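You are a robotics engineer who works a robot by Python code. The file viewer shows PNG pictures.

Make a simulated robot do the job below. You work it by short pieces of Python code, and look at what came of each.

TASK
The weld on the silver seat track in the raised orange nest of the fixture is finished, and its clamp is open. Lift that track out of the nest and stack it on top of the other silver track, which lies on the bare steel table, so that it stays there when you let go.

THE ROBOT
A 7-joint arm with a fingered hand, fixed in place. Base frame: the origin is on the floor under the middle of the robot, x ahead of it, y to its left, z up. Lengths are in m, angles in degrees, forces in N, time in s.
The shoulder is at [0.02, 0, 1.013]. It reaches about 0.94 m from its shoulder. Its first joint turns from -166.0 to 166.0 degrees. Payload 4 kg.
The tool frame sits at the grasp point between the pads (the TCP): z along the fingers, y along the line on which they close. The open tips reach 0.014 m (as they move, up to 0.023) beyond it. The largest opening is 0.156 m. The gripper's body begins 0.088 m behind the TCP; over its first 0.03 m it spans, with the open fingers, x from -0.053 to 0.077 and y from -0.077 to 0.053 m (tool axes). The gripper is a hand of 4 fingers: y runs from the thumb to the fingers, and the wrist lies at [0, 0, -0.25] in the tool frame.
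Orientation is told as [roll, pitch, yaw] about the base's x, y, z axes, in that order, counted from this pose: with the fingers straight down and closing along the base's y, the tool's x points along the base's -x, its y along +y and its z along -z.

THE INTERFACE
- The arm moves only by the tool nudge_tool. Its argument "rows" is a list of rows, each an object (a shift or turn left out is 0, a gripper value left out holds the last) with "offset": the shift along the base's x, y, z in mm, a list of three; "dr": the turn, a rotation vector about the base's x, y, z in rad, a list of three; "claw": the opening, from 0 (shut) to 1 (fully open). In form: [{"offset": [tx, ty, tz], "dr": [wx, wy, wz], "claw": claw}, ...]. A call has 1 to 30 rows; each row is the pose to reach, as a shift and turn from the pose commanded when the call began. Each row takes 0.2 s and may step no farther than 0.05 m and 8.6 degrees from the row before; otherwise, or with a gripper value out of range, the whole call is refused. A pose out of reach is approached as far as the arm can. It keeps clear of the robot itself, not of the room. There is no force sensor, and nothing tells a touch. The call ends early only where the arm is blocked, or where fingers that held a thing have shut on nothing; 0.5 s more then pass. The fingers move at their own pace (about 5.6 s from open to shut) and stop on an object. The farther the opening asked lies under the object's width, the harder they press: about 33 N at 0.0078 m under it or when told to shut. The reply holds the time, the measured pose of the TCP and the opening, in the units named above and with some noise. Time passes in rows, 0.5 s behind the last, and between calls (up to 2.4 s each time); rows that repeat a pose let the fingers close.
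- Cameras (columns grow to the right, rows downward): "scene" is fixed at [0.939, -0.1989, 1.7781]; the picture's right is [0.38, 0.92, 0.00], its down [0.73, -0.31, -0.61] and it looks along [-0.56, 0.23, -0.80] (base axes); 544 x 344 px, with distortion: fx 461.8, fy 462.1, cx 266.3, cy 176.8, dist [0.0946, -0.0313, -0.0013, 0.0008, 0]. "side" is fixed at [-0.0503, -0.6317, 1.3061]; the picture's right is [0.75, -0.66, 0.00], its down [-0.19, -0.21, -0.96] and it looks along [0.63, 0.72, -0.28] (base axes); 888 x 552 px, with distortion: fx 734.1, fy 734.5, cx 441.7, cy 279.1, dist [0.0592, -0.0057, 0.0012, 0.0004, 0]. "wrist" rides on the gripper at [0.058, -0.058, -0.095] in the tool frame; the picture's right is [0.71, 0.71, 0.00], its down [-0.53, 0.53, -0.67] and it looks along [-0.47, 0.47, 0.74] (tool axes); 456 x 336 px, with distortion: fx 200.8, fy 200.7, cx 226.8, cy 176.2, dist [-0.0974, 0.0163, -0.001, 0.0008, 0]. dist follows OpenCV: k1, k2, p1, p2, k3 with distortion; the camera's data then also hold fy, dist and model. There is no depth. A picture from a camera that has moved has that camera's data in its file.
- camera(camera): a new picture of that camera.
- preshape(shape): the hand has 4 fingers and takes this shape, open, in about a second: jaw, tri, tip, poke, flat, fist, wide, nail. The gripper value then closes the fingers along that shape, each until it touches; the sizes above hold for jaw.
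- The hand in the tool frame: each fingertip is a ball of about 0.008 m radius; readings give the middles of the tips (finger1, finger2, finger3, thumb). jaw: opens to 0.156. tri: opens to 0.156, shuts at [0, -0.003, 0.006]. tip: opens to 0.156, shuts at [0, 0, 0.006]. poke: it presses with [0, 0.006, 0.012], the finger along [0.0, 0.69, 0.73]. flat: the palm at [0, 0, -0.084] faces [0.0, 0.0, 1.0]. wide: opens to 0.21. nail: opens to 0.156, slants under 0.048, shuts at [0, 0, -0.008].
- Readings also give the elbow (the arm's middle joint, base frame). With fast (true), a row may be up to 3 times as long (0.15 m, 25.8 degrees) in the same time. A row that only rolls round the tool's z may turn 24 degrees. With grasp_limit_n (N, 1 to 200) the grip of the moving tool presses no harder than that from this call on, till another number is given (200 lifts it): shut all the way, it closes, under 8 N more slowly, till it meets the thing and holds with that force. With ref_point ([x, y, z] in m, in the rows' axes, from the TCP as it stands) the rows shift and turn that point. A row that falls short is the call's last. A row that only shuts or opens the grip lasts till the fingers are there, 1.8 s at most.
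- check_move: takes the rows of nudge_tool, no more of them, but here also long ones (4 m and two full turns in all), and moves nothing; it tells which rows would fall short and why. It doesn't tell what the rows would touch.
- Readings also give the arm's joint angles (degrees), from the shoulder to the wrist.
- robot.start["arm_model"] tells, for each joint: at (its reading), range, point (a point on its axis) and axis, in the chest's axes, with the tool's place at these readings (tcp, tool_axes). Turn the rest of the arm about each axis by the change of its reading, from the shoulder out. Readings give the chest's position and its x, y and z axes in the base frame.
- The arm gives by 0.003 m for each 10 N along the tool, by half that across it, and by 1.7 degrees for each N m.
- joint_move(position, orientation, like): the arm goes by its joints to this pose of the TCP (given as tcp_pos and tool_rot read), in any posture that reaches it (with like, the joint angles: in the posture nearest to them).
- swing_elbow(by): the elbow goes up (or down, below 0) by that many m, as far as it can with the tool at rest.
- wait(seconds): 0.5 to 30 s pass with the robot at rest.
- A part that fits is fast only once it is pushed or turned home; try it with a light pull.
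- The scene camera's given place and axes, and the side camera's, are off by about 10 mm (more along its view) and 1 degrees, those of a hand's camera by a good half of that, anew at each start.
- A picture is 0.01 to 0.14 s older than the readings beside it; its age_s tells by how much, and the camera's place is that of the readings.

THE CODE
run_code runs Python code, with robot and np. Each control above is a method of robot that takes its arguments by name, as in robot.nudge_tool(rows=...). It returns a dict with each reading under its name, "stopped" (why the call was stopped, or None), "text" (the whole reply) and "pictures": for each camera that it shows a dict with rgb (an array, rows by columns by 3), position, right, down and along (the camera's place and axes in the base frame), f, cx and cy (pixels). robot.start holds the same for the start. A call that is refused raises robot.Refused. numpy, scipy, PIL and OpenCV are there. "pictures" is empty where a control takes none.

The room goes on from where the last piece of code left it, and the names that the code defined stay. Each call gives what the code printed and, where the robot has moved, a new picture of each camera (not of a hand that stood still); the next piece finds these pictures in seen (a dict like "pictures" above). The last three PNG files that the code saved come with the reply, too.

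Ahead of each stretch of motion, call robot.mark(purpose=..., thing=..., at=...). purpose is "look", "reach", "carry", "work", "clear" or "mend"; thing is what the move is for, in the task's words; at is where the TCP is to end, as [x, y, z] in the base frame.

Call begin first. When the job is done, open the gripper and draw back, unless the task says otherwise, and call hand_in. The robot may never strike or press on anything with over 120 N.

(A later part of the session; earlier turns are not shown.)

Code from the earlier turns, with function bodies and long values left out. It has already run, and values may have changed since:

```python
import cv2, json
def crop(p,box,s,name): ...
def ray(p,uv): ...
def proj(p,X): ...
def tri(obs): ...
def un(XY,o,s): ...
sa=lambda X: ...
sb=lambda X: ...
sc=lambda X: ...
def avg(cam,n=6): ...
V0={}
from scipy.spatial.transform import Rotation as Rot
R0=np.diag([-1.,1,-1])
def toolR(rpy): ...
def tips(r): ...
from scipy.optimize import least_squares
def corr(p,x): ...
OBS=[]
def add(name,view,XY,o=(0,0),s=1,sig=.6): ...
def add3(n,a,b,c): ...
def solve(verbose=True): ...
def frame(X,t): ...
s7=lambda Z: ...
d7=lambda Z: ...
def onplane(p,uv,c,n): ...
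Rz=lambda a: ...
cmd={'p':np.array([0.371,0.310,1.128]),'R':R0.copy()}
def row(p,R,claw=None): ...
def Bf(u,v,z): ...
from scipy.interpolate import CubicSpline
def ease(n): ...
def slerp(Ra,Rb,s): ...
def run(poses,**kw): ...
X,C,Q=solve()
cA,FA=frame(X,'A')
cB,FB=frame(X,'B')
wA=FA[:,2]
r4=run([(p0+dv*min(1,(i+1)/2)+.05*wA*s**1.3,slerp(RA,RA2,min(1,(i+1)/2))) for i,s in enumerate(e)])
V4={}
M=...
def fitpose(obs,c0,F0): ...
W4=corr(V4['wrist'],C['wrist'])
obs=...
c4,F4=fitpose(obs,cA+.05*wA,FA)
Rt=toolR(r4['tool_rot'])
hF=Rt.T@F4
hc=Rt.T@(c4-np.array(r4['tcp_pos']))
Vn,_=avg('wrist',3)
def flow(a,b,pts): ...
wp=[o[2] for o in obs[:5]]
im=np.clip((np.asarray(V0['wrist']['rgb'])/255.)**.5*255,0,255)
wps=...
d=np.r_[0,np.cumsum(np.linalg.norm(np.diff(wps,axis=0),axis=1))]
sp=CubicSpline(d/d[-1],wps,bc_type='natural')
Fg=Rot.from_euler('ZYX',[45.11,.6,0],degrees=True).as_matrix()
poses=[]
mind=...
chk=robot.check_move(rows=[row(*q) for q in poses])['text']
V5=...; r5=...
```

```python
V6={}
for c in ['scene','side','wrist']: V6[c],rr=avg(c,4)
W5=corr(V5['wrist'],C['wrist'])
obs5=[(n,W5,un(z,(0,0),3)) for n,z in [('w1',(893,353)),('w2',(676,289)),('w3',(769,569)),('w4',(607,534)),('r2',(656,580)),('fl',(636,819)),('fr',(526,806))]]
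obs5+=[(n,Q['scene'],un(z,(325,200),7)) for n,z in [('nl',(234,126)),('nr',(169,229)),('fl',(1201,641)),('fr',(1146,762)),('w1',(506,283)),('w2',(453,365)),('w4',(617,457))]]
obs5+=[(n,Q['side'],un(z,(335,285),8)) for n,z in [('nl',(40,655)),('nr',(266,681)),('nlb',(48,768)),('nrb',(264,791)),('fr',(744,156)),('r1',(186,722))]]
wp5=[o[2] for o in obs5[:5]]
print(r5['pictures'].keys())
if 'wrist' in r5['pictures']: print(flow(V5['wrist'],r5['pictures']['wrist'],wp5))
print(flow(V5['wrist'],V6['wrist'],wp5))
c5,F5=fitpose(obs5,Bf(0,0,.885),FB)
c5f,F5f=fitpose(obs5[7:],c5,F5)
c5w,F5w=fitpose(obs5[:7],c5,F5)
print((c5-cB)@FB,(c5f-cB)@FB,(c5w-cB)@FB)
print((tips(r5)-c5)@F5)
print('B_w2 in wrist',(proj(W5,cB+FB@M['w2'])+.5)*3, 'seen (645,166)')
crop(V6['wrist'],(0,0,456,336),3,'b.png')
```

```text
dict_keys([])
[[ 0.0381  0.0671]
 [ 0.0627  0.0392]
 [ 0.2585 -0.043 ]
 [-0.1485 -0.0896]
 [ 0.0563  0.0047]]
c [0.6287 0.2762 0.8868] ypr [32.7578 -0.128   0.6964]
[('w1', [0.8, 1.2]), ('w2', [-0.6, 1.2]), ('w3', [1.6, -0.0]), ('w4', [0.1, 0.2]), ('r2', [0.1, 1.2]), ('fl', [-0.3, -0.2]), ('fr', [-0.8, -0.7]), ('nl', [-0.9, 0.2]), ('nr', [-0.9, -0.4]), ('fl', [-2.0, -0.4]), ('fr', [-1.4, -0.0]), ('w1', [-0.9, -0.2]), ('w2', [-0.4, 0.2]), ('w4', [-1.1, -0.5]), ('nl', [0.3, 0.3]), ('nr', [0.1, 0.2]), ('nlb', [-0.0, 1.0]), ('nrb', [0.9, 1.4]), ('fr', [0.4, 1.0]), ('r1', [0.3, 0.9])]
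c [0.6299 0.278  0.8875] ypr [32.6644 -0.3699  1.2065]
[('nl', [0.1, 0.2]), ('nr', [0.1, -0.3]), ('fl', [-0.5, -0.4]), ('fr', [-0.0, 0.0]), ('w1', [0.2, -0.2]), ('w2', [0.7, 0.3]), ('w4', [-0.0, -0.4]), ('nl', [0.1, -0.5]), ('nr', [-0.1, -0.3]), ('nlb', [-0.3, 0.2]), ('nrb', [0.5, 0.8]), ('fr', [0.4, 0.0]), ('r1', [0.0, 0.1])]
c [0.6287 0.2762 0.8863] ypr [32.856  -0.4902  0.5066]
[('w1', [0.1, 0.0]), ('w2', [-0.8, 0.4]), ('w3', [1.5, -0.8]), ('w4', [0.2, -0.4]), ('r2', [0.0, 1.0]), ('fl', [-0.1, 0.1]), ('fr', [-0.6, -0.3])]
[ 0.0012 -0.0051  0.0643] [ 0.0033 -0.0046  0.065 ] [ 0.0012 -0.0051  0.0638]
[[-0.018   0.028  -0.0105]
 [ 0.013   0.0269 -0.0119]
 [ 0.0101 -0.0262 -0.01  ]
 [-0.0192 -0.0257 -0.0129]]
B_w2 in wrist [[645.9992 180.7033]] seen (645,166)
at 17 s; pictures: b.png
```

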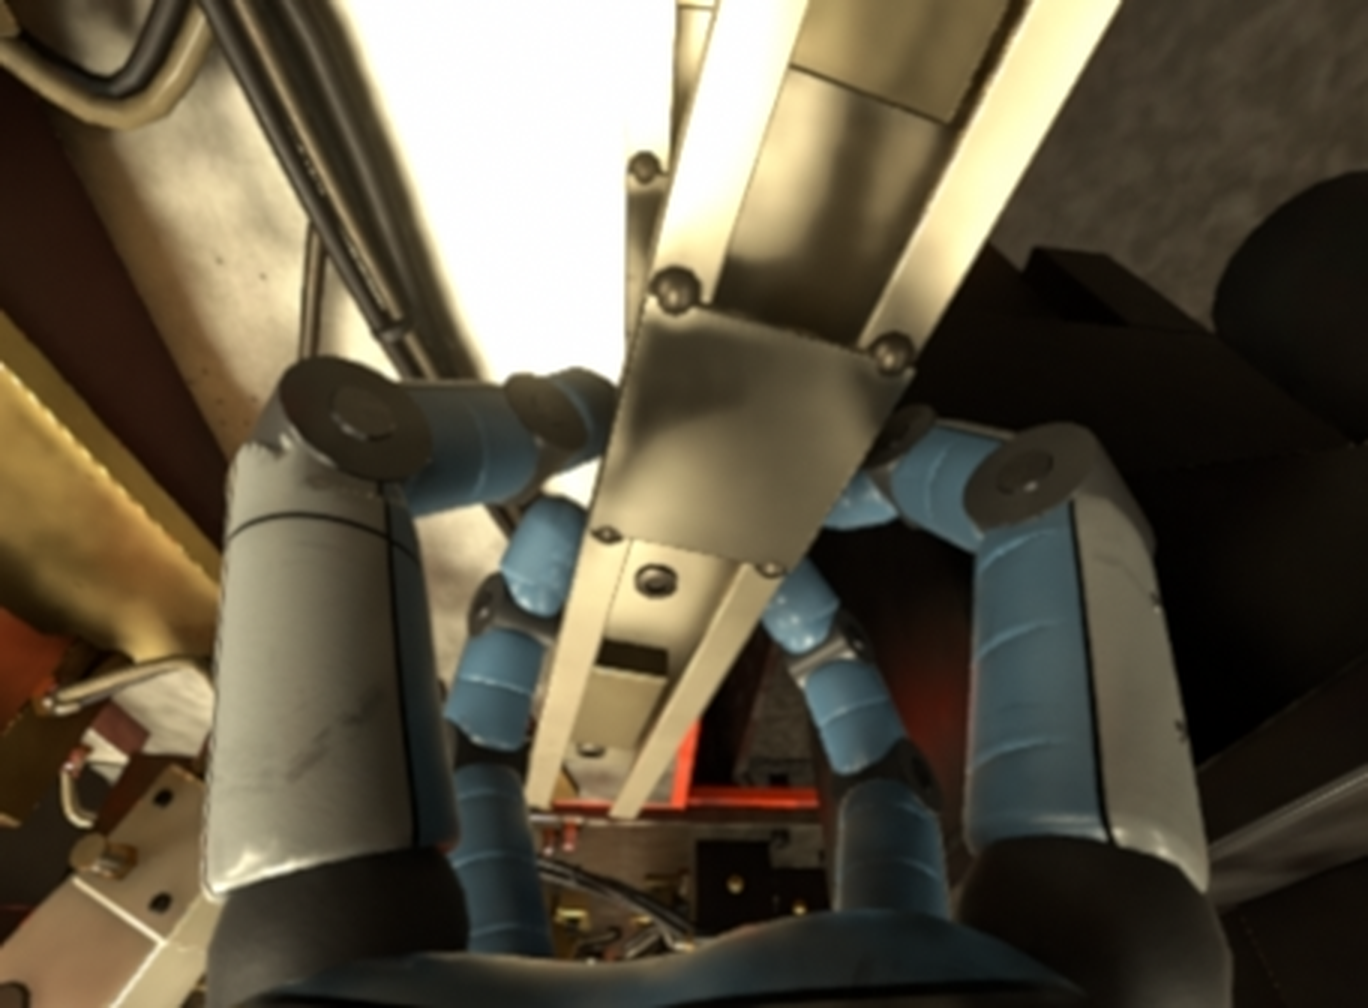

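```python
def retarget(c,F,ct,Ft,n):
    p0=cmd['p'].copy();Rs=cmd['R'].copy();out=[]
    for s in ease(n):
        D=slerp(F,Ft,s)@F.T
        out.append((c+(ct-c)*s+D@(p0-c),D@Rs))
    return out
Fm=slerp(F5,F5f,.5)
poses=retarget(c5f,Fm,cB+[0,0,.035],Fg,9)
chk=robot.check_move(rows=[row(*q) for q in poses])['text'];print(chk)
def look():
    V={}
    for c in ['scene','side','wrist']: V[c],_=avg(c,5)
    crop(V['side'],(335,285,455,440),8,'a.png'); crop(V['wrist'],(0,0,456,336),3,'b.png');crop(V['scene'],(325,200,515,320),7,'c.png')
    return V
if chk.startswith('every'):
    robot.mark(purpose='carry',thing='silver seat track, onto the other silver track on the table',at=[float(a) for a in poses[-1][0]-[0,0,.008]])
    r7=run(poses); V7=look()
```

```text
every row is in reach
fingertips at the last pose, as now bent (base frame): [[0.591, 0.284, 0.847], [0.614, 0.306, 0.846], [0.649, 0.267, 0.847], [0.628, 0.245, 0.845]]
None
t: 19.7
tcp_pos: [0.6198, 0.2742, 0.8481]
tool_rot: [0.3, -1.9, 15.7]
width: 0.0557
shape: jaw
fingertips: [[0.0259, 0.0156, 0.0016], [-0.0011, 0.0325, 0.003], [-0.0253, -0.0149, 0.001], [0.0003, -0.0299, 0.0033]]
joint angles: [129.3, -75.5, 102.6, 50.3, -108.2, -88.0, 76.2]
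elbow: [0.2515, 0.2216, 1.0906]
joints allow a turn about the tool's z of: [90.0, -260.0]
chest position: [-0.0005, 0.0001, 1.0132]
chest axes: [[1.0, 0.0, -0.0001], [0.0, 1.0, 0.0], [0.0001, 0.0, 1.0]]
at 20 s; pictures: scene, wrist, side, a.png, b.png, c.png
```

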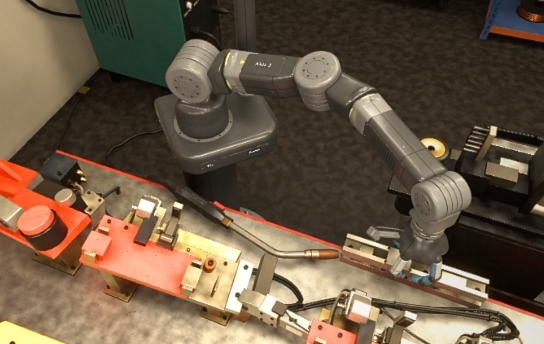

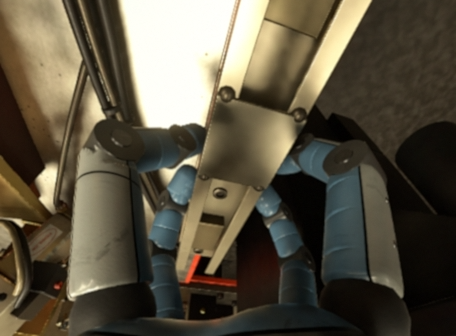

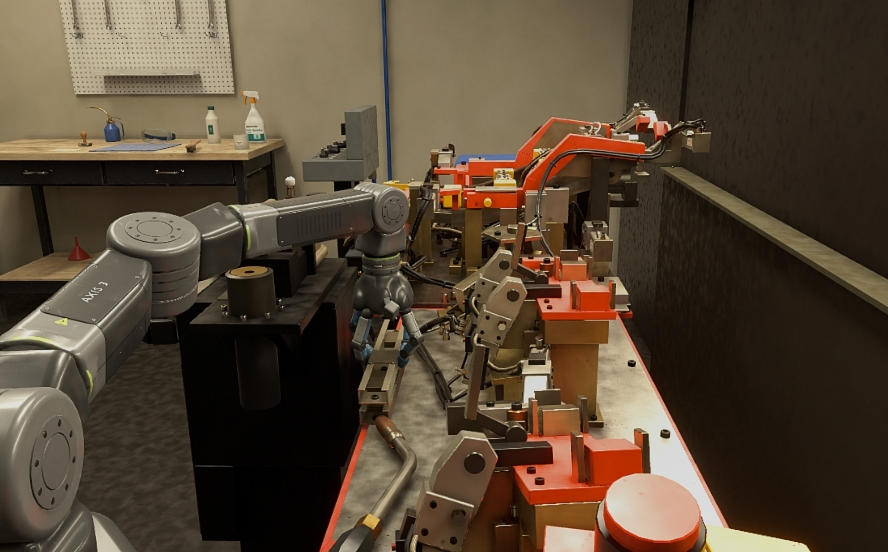

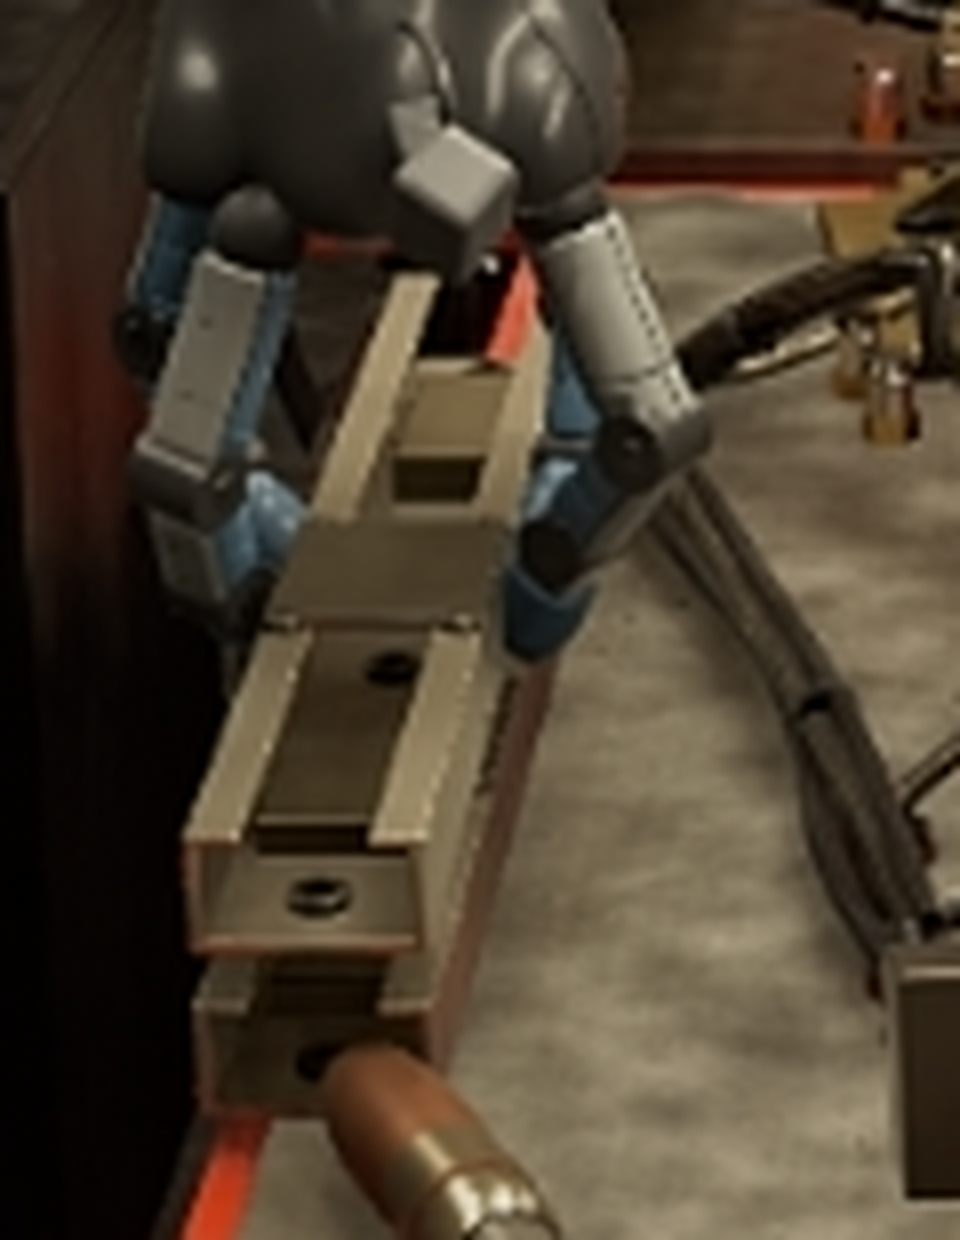

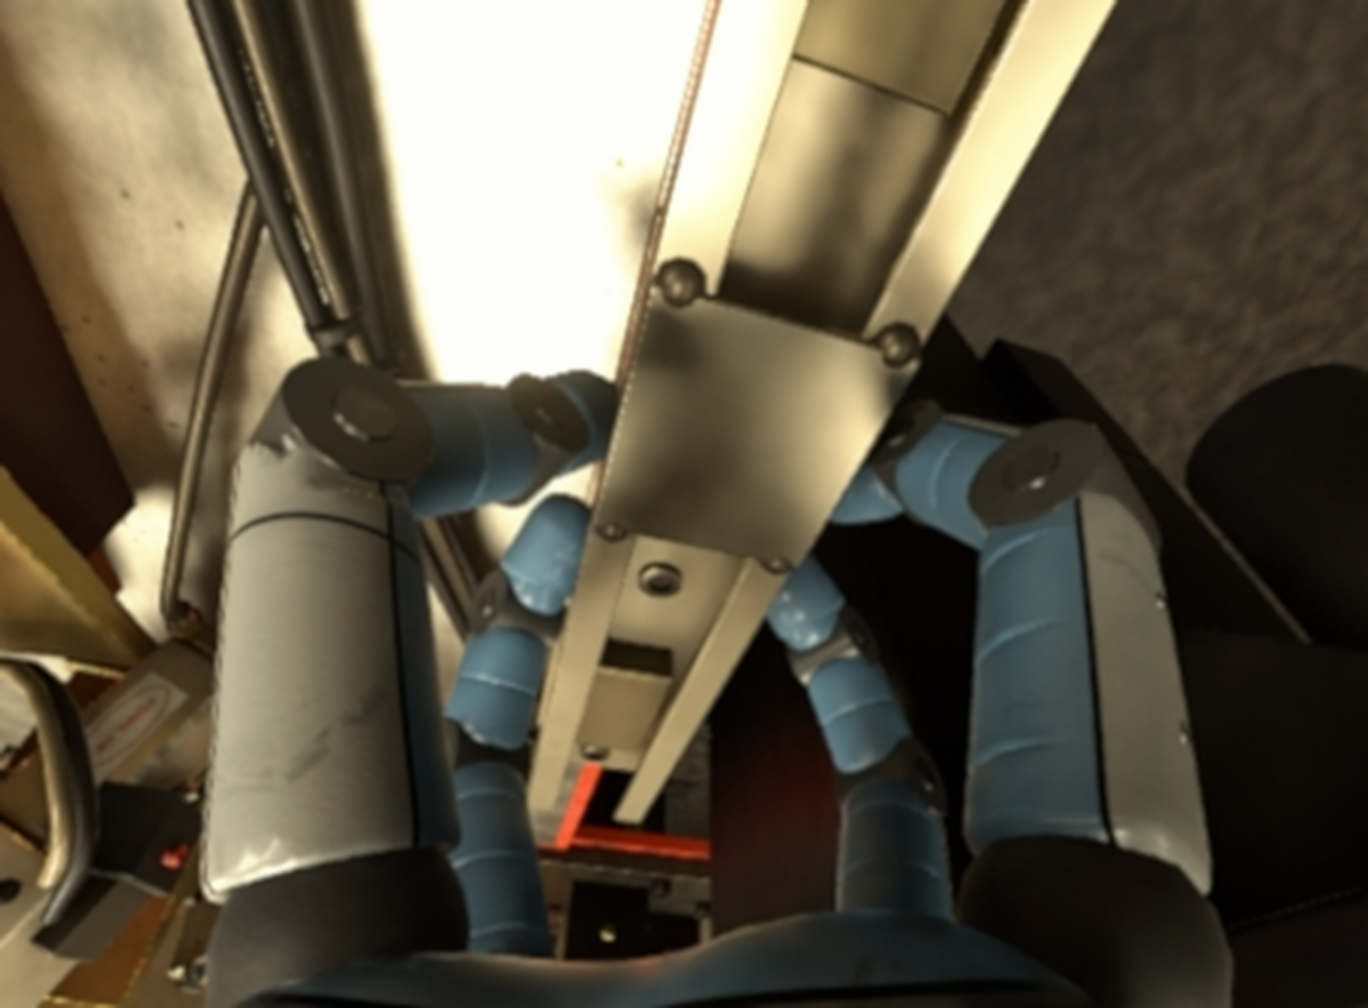

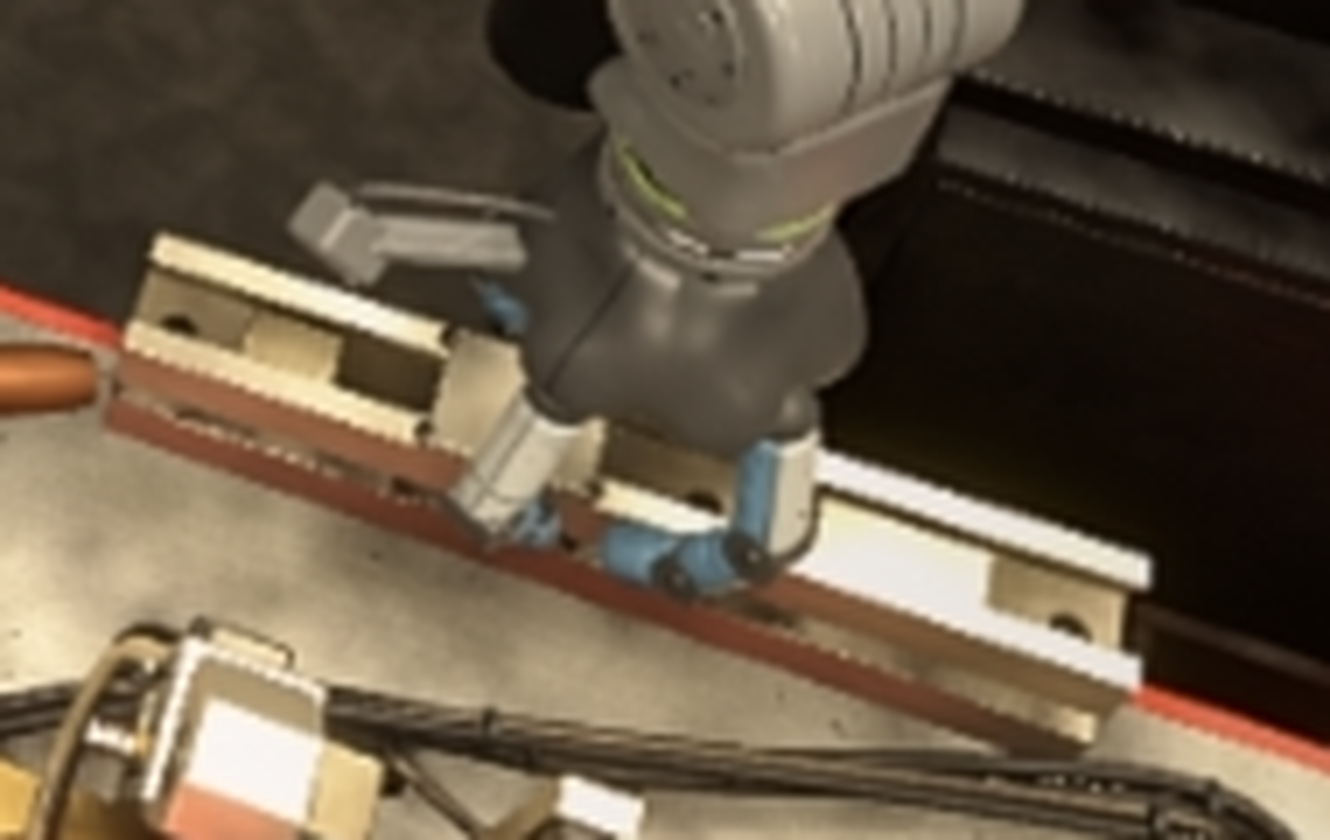

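```python
W7=corr(V7['wrist'],C['wrist'])
obs7=[(n,W7,un(z,(0,0),3)) for n,z in [('w1',(898,344)),('w2',(681,282)),('w3',(776,564)),('w4',(612,529)),('r2',(660,579)),('fl',(638,824)),('fr',(528,811))]]
obs7+=[(n,Q['scene'],un(z,(325,200),7)) for n,z in [('nl',(162,231)),('nr',(122,346)),('fl',(1152,559)),('fr',(1138,690)),('w1',(450,337)),('w2',(424,433)),('w4',(593,490))]]
obs7+=[(n,Q['side'],un(z,(335,285),8)) for n,z in [('nl',(184,838)),('nr',(425,841)),('nlb',(191,951)),('nrb',(421,951)),('fl',(397,274)),('r1',(320,895)),('w1',(283,624)),('w2',(460,624))]]
c7f,F7f=fitpose(obs7[7:],c5,FB)
c7w,F7w=fitpose(obs7[:7],c7f,FB)
print((c7f-cB)@FB,(c7w-cB)@FB)
obsB=[(o[0][2:],Q[o[1]],o[2]) for o in OBS if o[0][:2]=='B_' and o[1] in('scene','side')]
cB2,FB2=fitpose(obsB,cB,FB)
for n in ['nlb','nrb','flb','frb']: print(n,(c7f+F7f@M[n]-cB2)@FB2)
print((tips(r7)-c7w)@F7w)
```

```text
c [0.6232 0.2793 0.8567] ypr [45.4466 -0.262   0.5395]
[('nl', [-0.1, 0.2]), ('nr', [0.3, -0.2]), ('fl', [-0.5, 0.0]), ('fr', [-0.5, 0.0]), ('w1', [0.3, 0.1]), ('w2', [0.5, -0.2]), ('w4', [0.1, -0.2]), ('nl', [0.0, -0.2]), ('nr', [-0.2, -0.1]), ('nlb', [-0.2, 0.5]), ('nrb', [0.7, 1.0]), ('fl', [-0.0, 0.0]), ('r1', [-0.2, -0.2]), ('w1', [0.2, -0.6]), ('w2', [0.2, -0.2])]
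c [0.6228 0.2773 0.8556] ypr [45.3023 -0.9068 -0.499 ]
[('w1', [-0.1, 0.2]), ('w2', [-0.3, -0.0]), ('w3', [0.8, -0.6]), ('w4', [0.1, -0.1]), ('r2', [-0.1, 1.0]), ('fl', [0.2, -0.0]), ('fr', [-0.6, -0.3])]
[-0.0005  0.0011  0.0342] [-0.0022 -0.      0.0331]
c [0.6241 0.2785 0.8229] ypr [44.9821 -0.1848  0.4815]
[('nl', [0.3, 0.0]), ('nl', [-0.1, -0.3]), ('nr', [0.2, -0.2]), ('nr', [-0.2, 0.1]), ('fl', [-0.8, -0.3]), ('fl', [0.1, -0.2]), ('fr', [-0.3, 0.1]), ('fr', [-0.1, -0.2]), ('w1', [0.7, 0.3]), ('w1', [0.6, -0.2]), ('w2', [0.5, -0.2]), ('w2', [0.0, -0.1]), ('w3', [-0.1, -0.4]), ('w3', [-0.3, 0.3]), ('w4', [-0.1, -0.3]), ('w4', [0.2, 0.5]), ('r1', [0.0, 0.3]), ('r1', [0.2, 0.2]), ('r2', [-0.2, 0.2])]
nlb [-0.1498  0.022   0.0101]
nrb [-0.1495 -0.0216  0.0101]
flb [0.1496 0.0245 0.0105]
frb [ 0.1499 -0.0191  0.0104]
[[-0.0192  0.0263 -0.0093]
 [ 0.0126  0.0277 -0.0103]
 [ 0.0102 -0.0255 -0.0081]
 [-0.0194 -0.0259 -0.0109]]
at 20 s; pictures: none, as the robot has not moved
```

```python
Ft=FB2@Rot.from_euler('y',.6,degrees=True).as_matrix()
poses=retarget(c7f,F7f,cB2+[0,0,.025],Ft,6)
robot.mark(purpose='carry',thing='silver seat track, onto the other silver track on the table',at=[float(a) for a in poses[-1][0]])
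print('before',cmd['p'])
r8=run(poses); print('cmd',cmd['p']); V8=look()
print(flow(V7['wrist'],V8['wrist'],[o[2] for o in obs7[:5]]))
```

```text
before [0.6201 0.2738 0.8483]
None
t: 21.3
tcp_pos: [0.6213, 0.2732, 0.8403]
tool_rot: [0.1, -1.6, 15.3]
width: 0.0552
shape: jaw
fingertips: [[0.0268, 0.0159, 0.0017], [-0.0002, 0.0322, 0.0023], [-0.0243, -0.0156, 0.0008], [0.0007, -0.0298, 0.004]]
joint angles: [129.8, -76.3, 102.6, 49.6, -108.1, -88.0, 77.0]
elbow: [0.2554, 0.2199, 1.0809]
joints allow a turn about the tool's z of: [90.0, -260.0]
chest position: [-0.0006, 0.0001, 1.0132]
chest axes: [[1.0, 0.0, 0.0], [0.0, 1.0, 0.0], [0.0, 0.0, 1.0]]
cmd [0.6209 0.273  0.8396]
[[ 0.8088 -1.8059]
 [ 0.5098 -1.5357]
 [ 0.9774 -0.6815]
 [ 0.3993 -0.2616]
 [ 0.6757 -0.1075]]
at 21 s; pictures: scene, wrist, side, a.png, b.png, c.png
```

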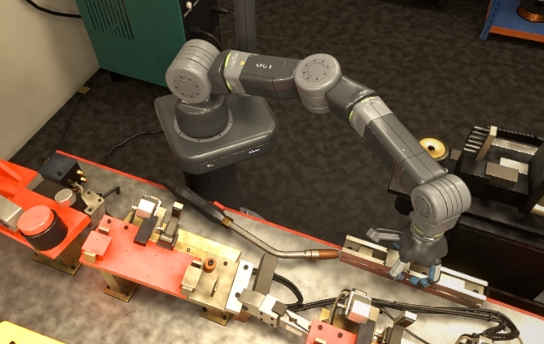

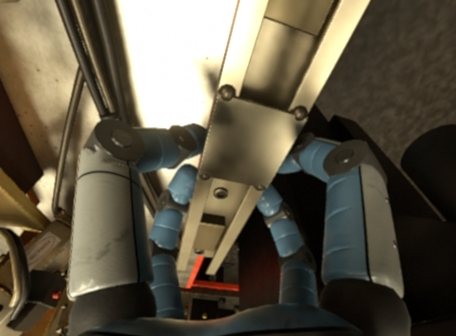

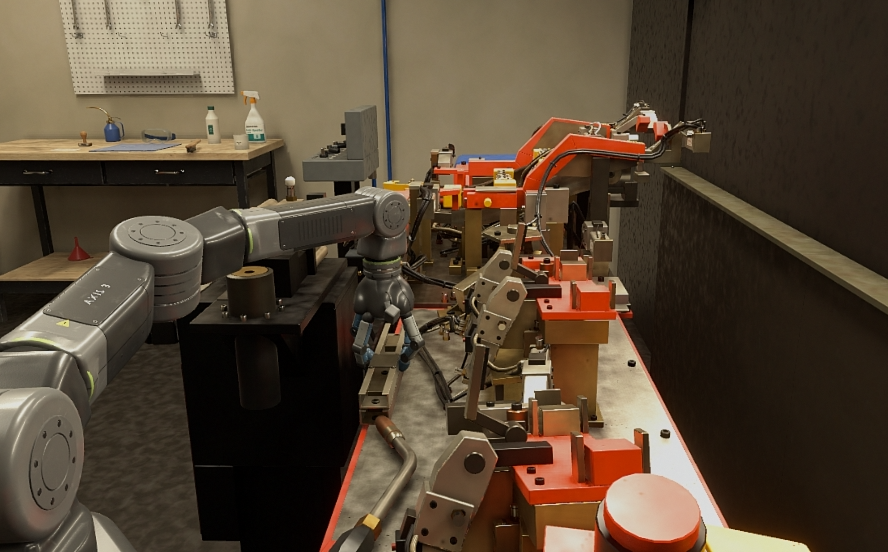

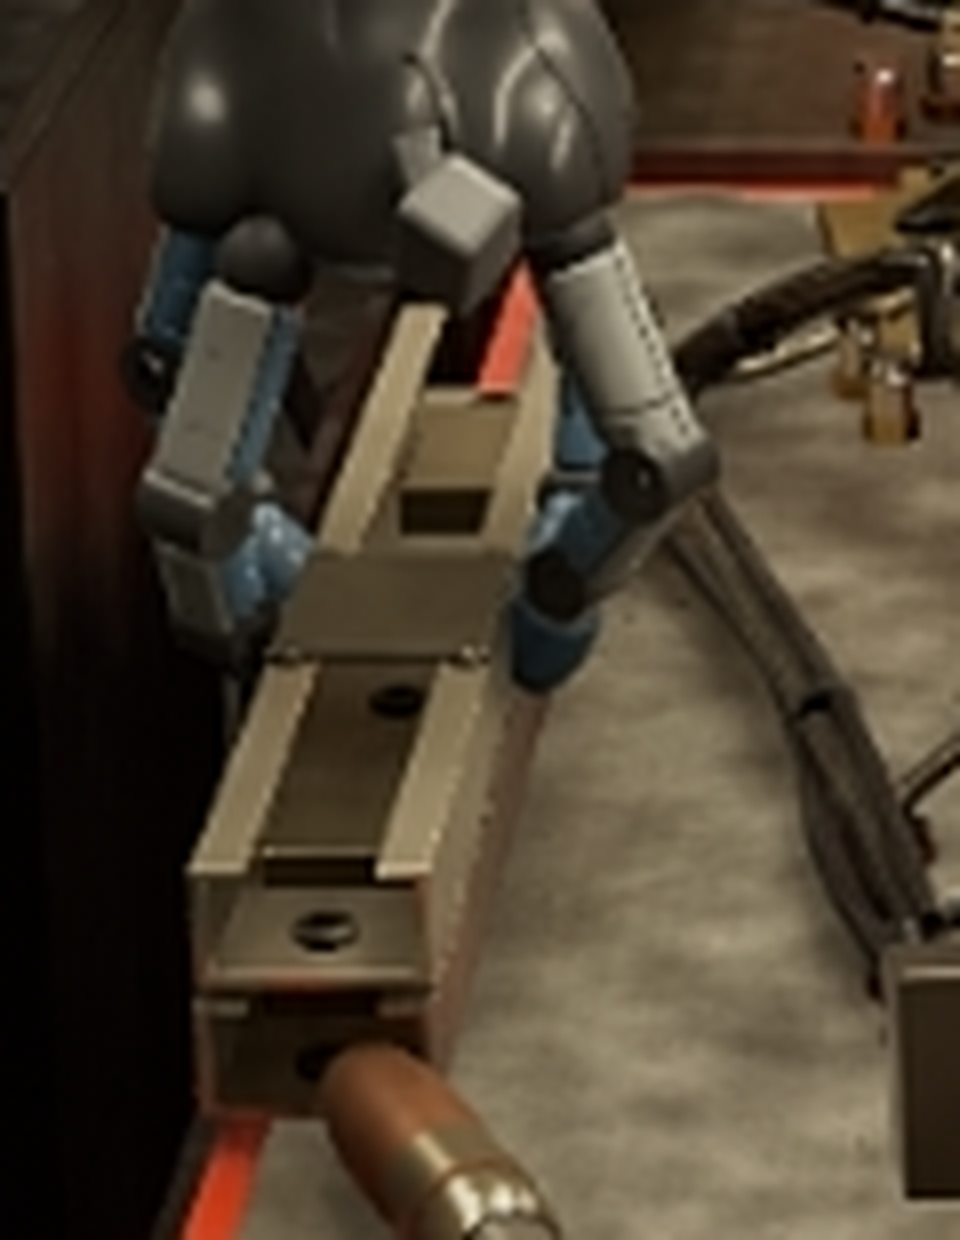

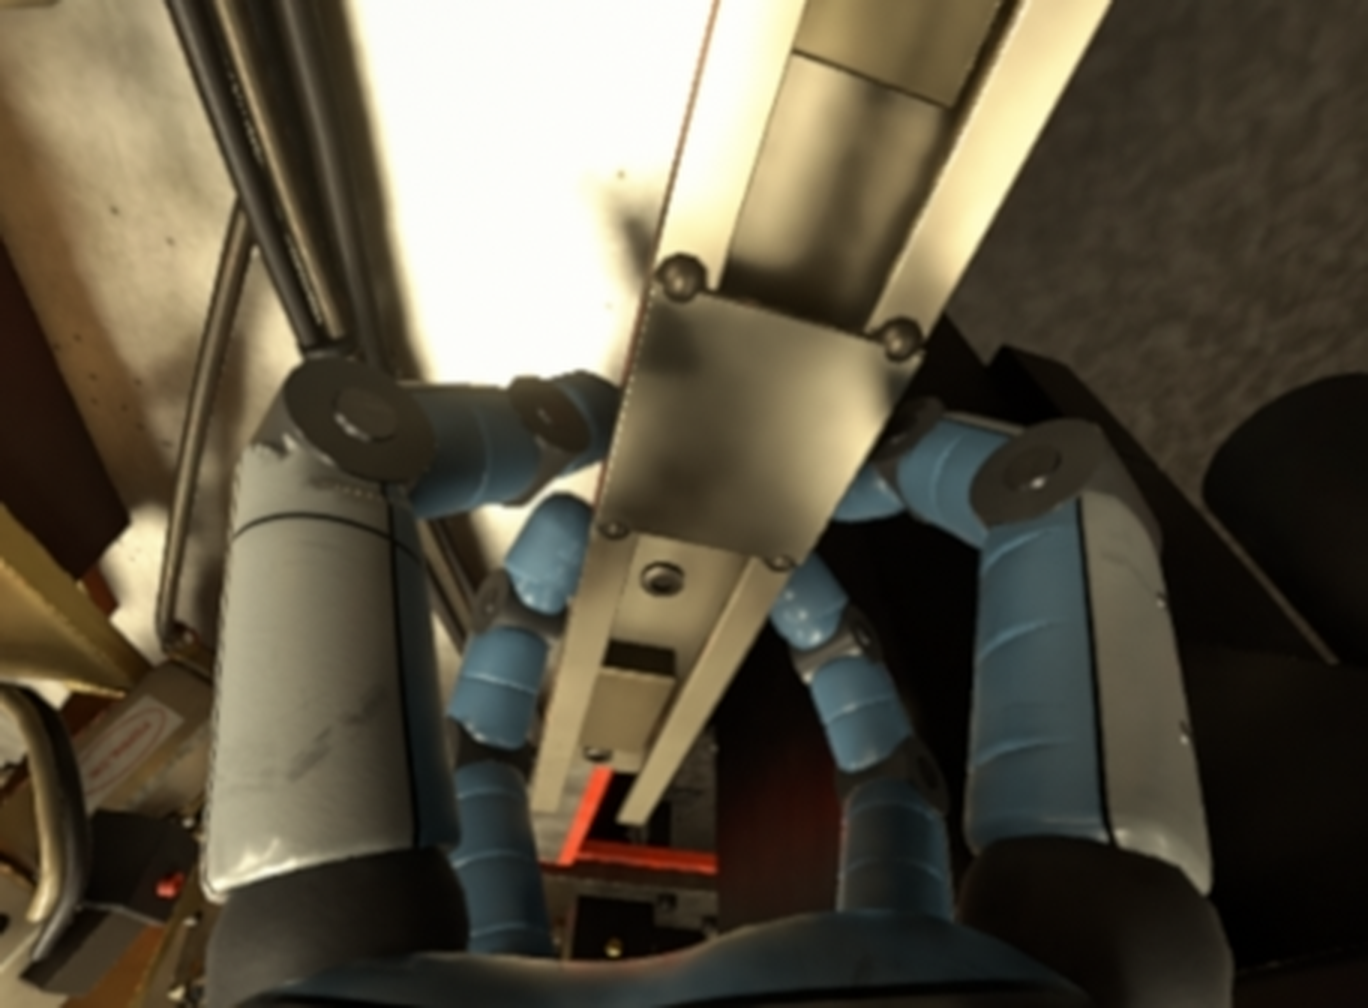

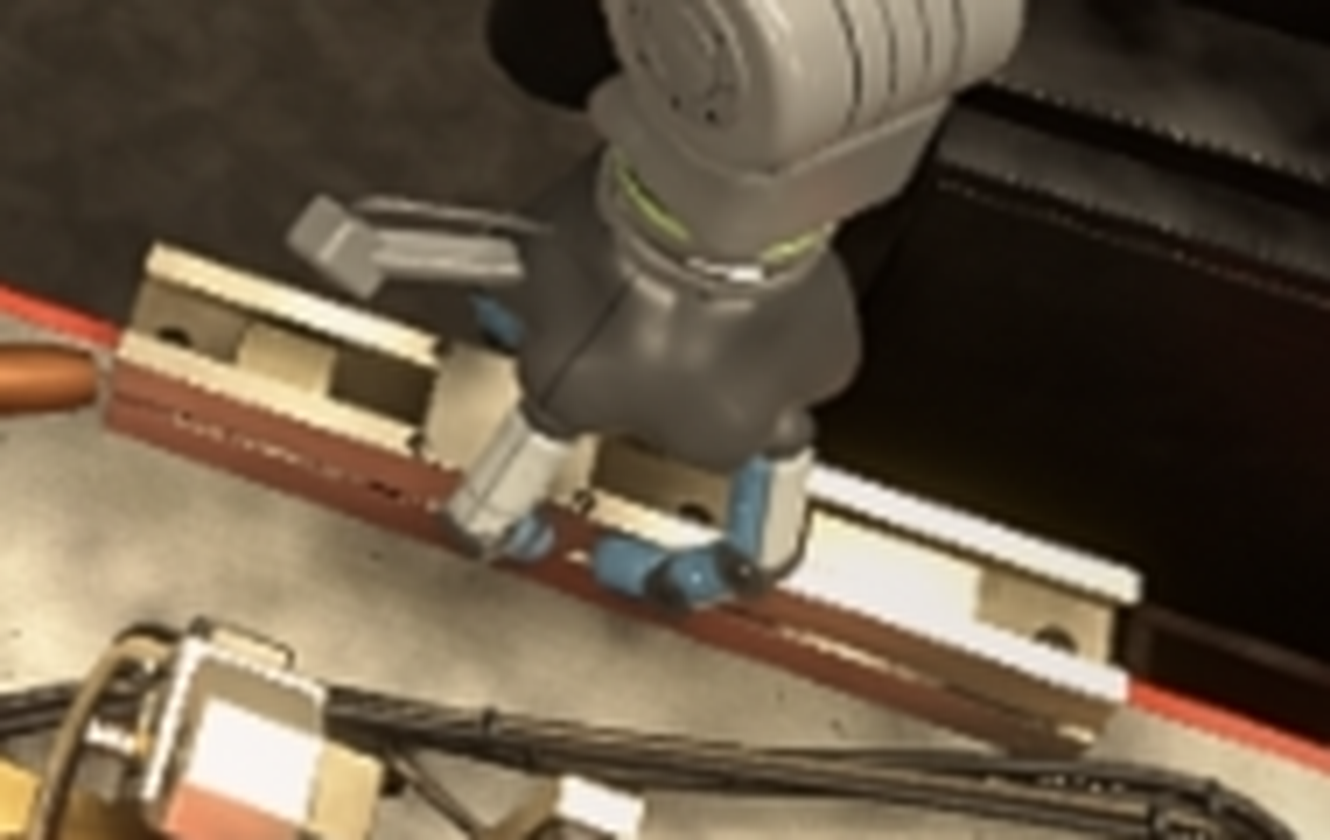

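```python
p0=cmd['p'].copy();Rs=cmd['R'].copy()
robot.mark(purpose='clear',thing='silver seat track, stacked on the other',at=[float(a) for a in p0])
e=ease(7)
r9=run([(p0,Rz(-14.5*s)@Rs,.33+(.42-.33)*(i+1)/7) for i,s in enumerate(e)]); V9=look()
```

```text
None
t: 23.2
tcp_pos: [0.6203, 0.2731, 0.8387]
tool_rot: [0.0, -1.3, 0.8]
width: 0.0645
shape: jaw
fingertips: [[0.0318, 0.0166, 0.0013], [-0.0005, 0.0369, 0.0029], [-0.029, -0.0147, 0.0026], [-0.0001, -0.0352, 0.0016]]
joint angles: [129.9, -77.3, 101.1, 48.7, -106.9, -88.9, 91.8]
elbow: [0.2529, 0.2213, 1.078]
joints allow a turn about the tool's z of: [80.0, -270.0]
chest position: [-0.0006, 0.0001, 1.0132]
chest axes: [[1.0, 0.0, 0.0], [0.0, 1.0, 0.0], [0.0, 0.0, 1.0]]
at 23 s; pictures: scene, wrist, side, a.png, b.png, c.png
```

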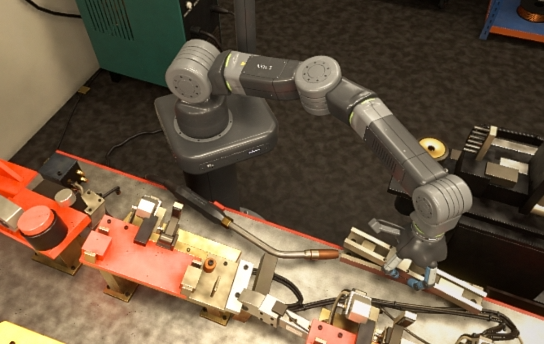

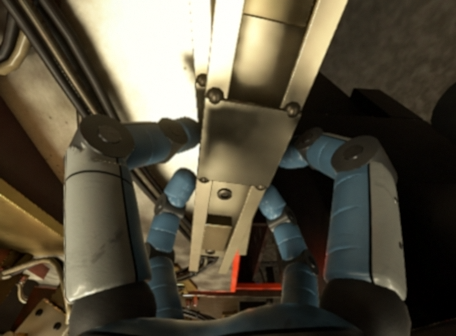

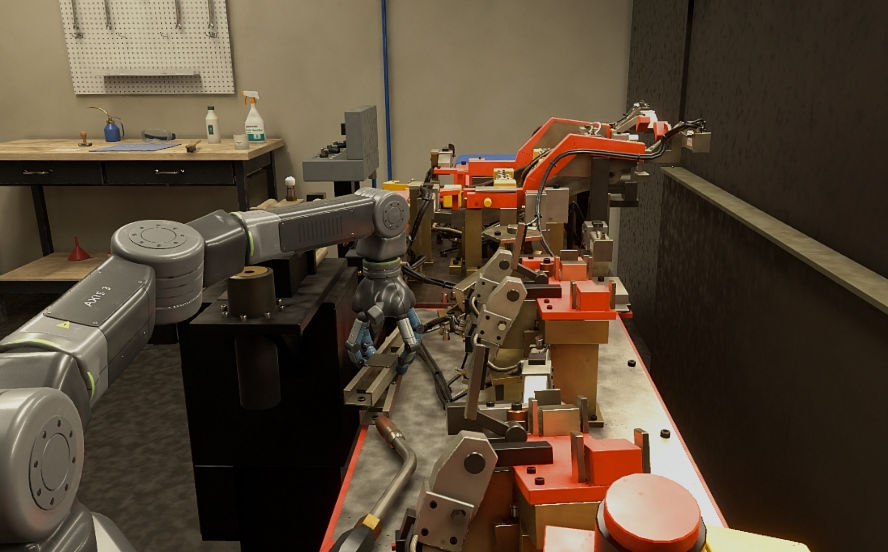

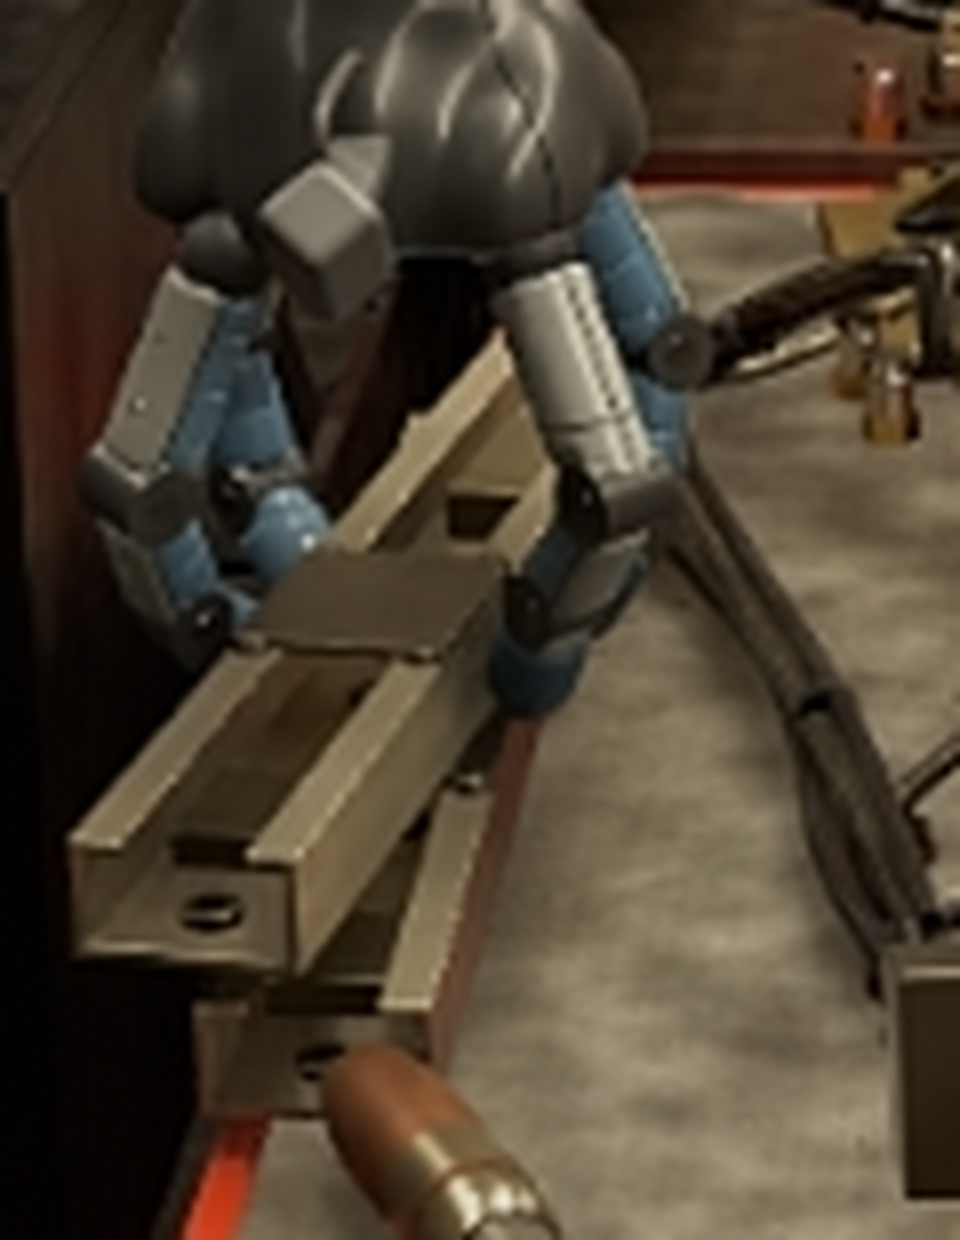

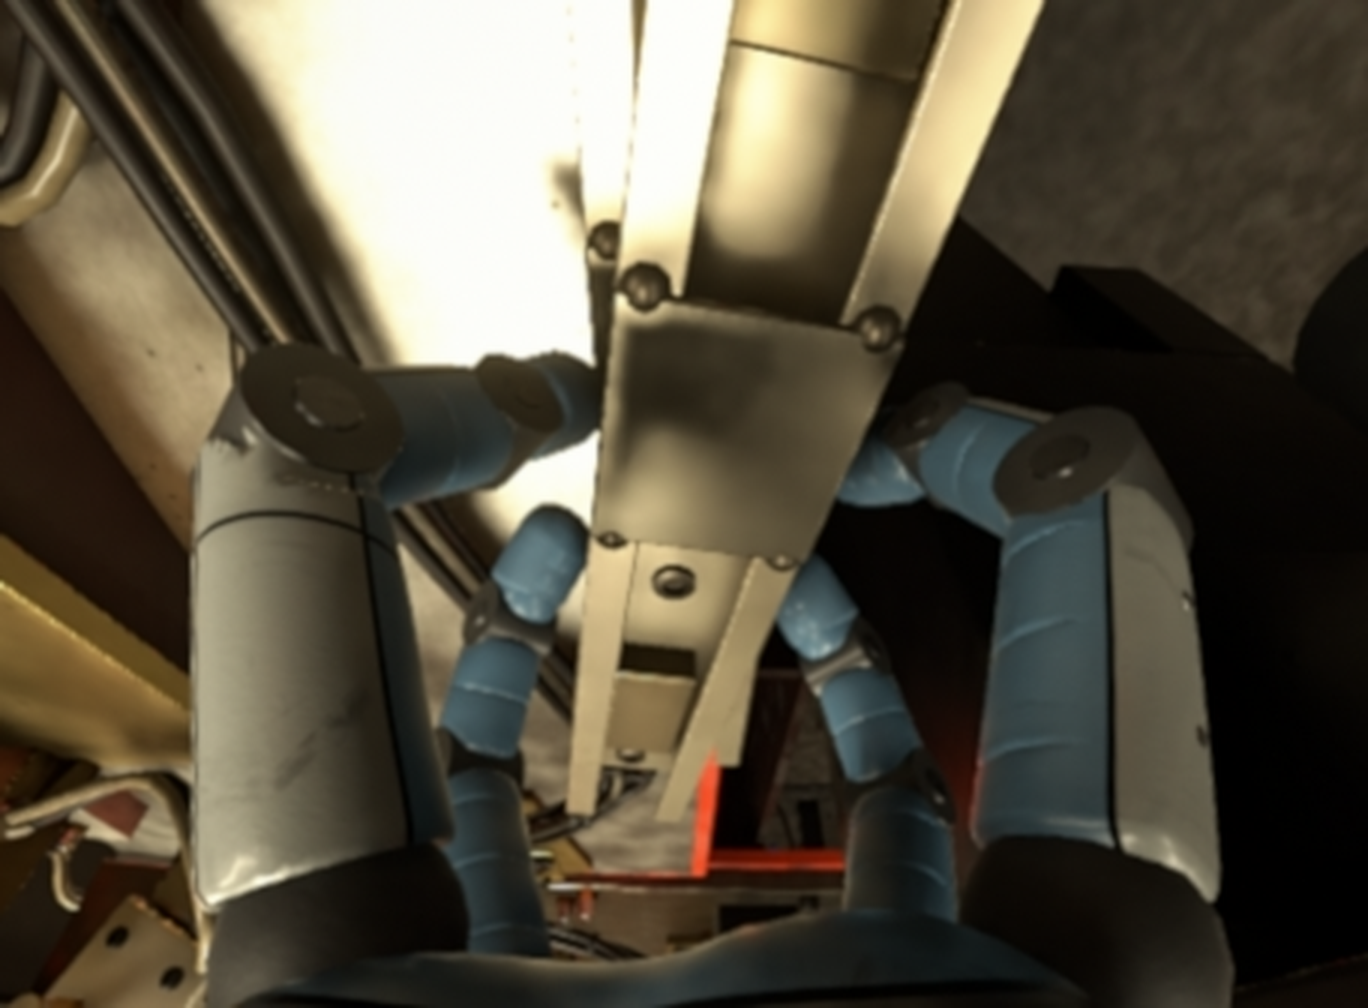

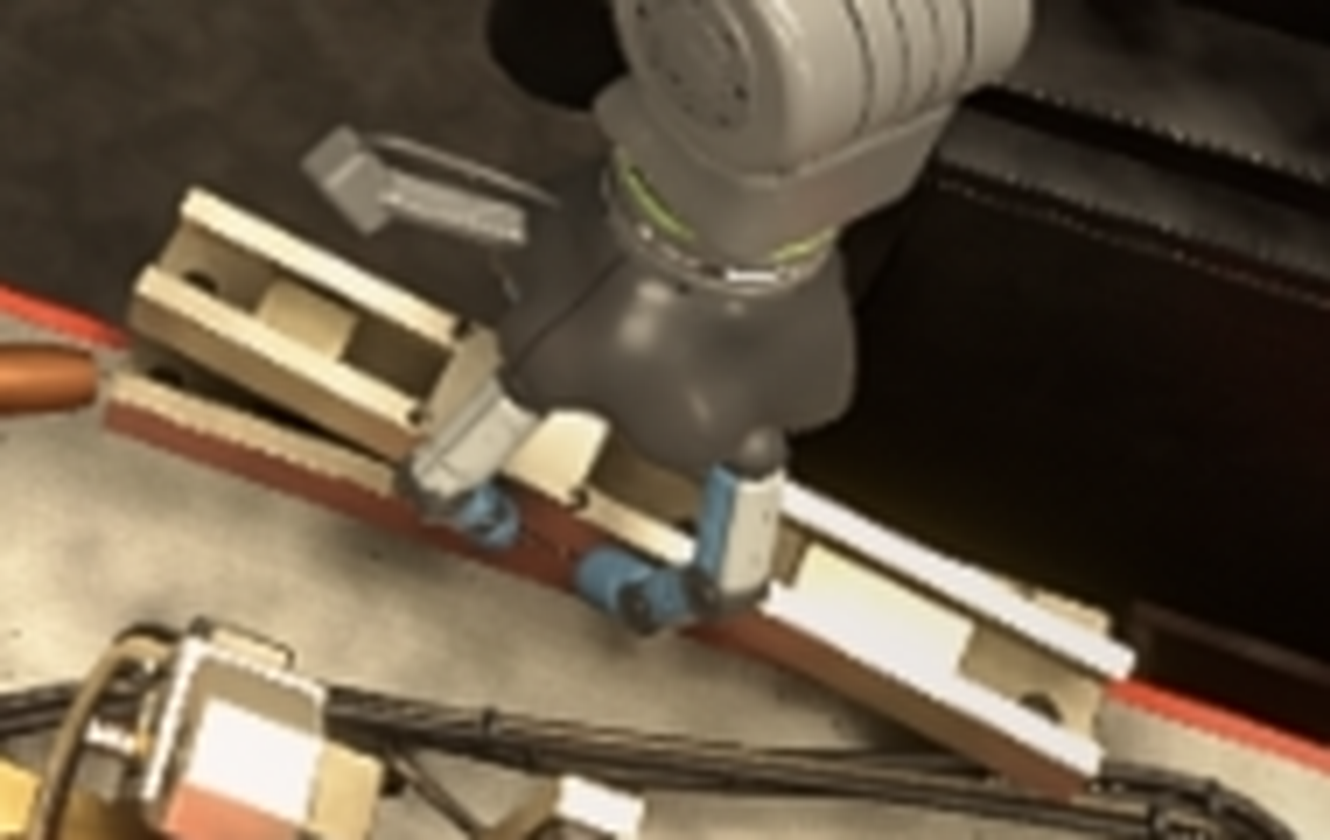

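```python
W9=corr(V9['wrist'],C['wrist'])
obs9=[(n,W9,un(z,(0,0),3)) for n,z in [('w1',(878,328)),('w2',(645,286)),('w3',(782,559)),('w4',(611,539)),('r2',(673,581)),('fl',(679,821)),('fr',(566,813))]]
obs9+=[(n,Q['scene'],un(z,(325,200),7)) for n,z in [('nl',(192,186)),('nr',(134,293)),('fl',(1137,653)),('fr',(1094,777)),('w1',(461,327)),('w2',(416,413)),('w4',(580,497))]]
obs9+=[(n,Q['side'],un(z,(335,285),8)) for n,z in [('nl',(68,844)),('nr',(298,860)),('nlb',(75,958)),('nrb',(299,972)),('r1',(211,910)),('w1',(250,641)),('w2',(423,653))]]
c9f,F9f=fitpose(obs9[7:],c7f,FB)
c9w,F9w=fitpose(obs9[:7],c9f,F9f)
print((c9f-cB2)@FB2,(c9w-cB2)@FB2)
print((tips(r9)-c9w)@F9w)
Vn,rr=avg('wrist',3);print(flow(V9['wrist'],Vn,[o[2] for o in obs9[:5]]+[(182,172),(290,165)]))
crop(Vn,(150,100,320,230),7,'a.png')
```

```text
c [0.6241 0.2777 0.8504] ypr [36.0562  0.8526 -0.0309]
[('nl', [0.1, 0.3]), ('nr', [0.3, -0.7]), ('fl', [-0.7, -0.2]), ('fr', [-0.3, -0.3]), ('w1', [0.3, 0.5]), ('w2', [0.8, 0.4]), ('w4', [-0.3, -0.2]), ('nl', [0.0, -0.3]), ('nr', [-0.2, 0.0]), ('nlb', [-0.1, 0.3]), ('nrb', [0.3, 0.9]), ('r1', [0.1, -0.2]), ('w1', [0.3, -0.3]), ('w2', [-0.0, -0.3])]
c [0.6225 0.2762 0.8481] ypr [35.9574  0.8768 -0.8756]
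[('w1', [0.2, 0.0]), ('w2', [-0.3, 0.3]), ('w3', [0.4, -0.3]), ('w4', [0.0, -0.6]), ('r2', [-0.2, 0.7]), ('fl', [-0.2, -0.0]), ('fr', [0.1, -0.0])]
[-0.0005 -0.0004  0.0275] [-0.0027 -0.0003  0.0252]
[[-0.0199  0.0308 -0.0112]
 [ 0.0183  0.0288 -0.0116]
 [ 0.0118 -0.0298 -0.0116]
 [-0.0236 -0.0299 -0.0118]]
[[-0.005  -0.008 ]
 [-0.0113 -0.004 ]
 [-0.0354  0.0279]
 [ 0.0218  0.0128]
 [-0.0118 -0.0005]
 [-0.0096 -0.0267]
 [ 0.1057 -0.0151]]
at 23 s; pictures: a.png
```

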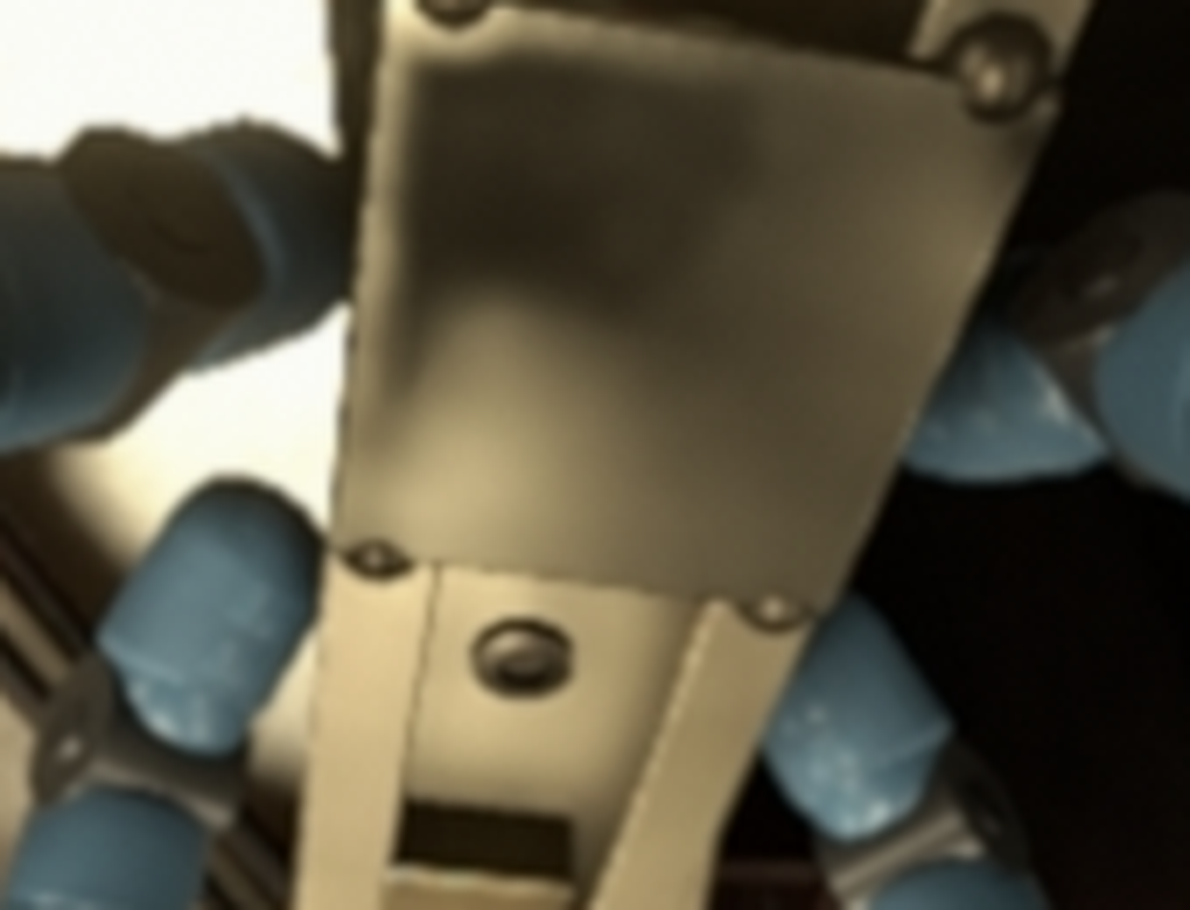

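```python
p0=cmd['p'].copy();Rs=cmd['R'].copy()
robot.mark(purpose='mend',thing='silver seat track, turned back into line with the other',at=[float(a) for a in p0])
r10=run([(p0,Rz(13*s)@Rs) for s in ease(7)]); V10=look()
```

```text
None
t: 25.2
tcp_pos: [0.6203, 0.2729, 0.839]
tool_rot: [0.0, -1.4, 13.5]
width: 0.0609
shape: jaw
fingertips: [[0.0311, 0.0169, 0.0014], [0.0004, 0.0344, 0.0038], [-0.029, -0.017, 0.0024], [0.0, -0.0327, 0.003]]
joint angles: [130.2, -76.3, 103.2, 48.8, -108.7, -88.1, 79.1]
elbow: [0.2496, 0.22, 1.0806]
joints allow a turn about the tool's z of: [90.0, -260.0]
chest position: [-0.0006, 0.0001, 1.0132]
chest axes: [[1.0, 0.0, 0.0], [0.0, 1.0, 0.0], [0.0, 0.0, 1.0]]
at 25 s; pictures: scene, wrist, side, a.png, b.png, c.png
```

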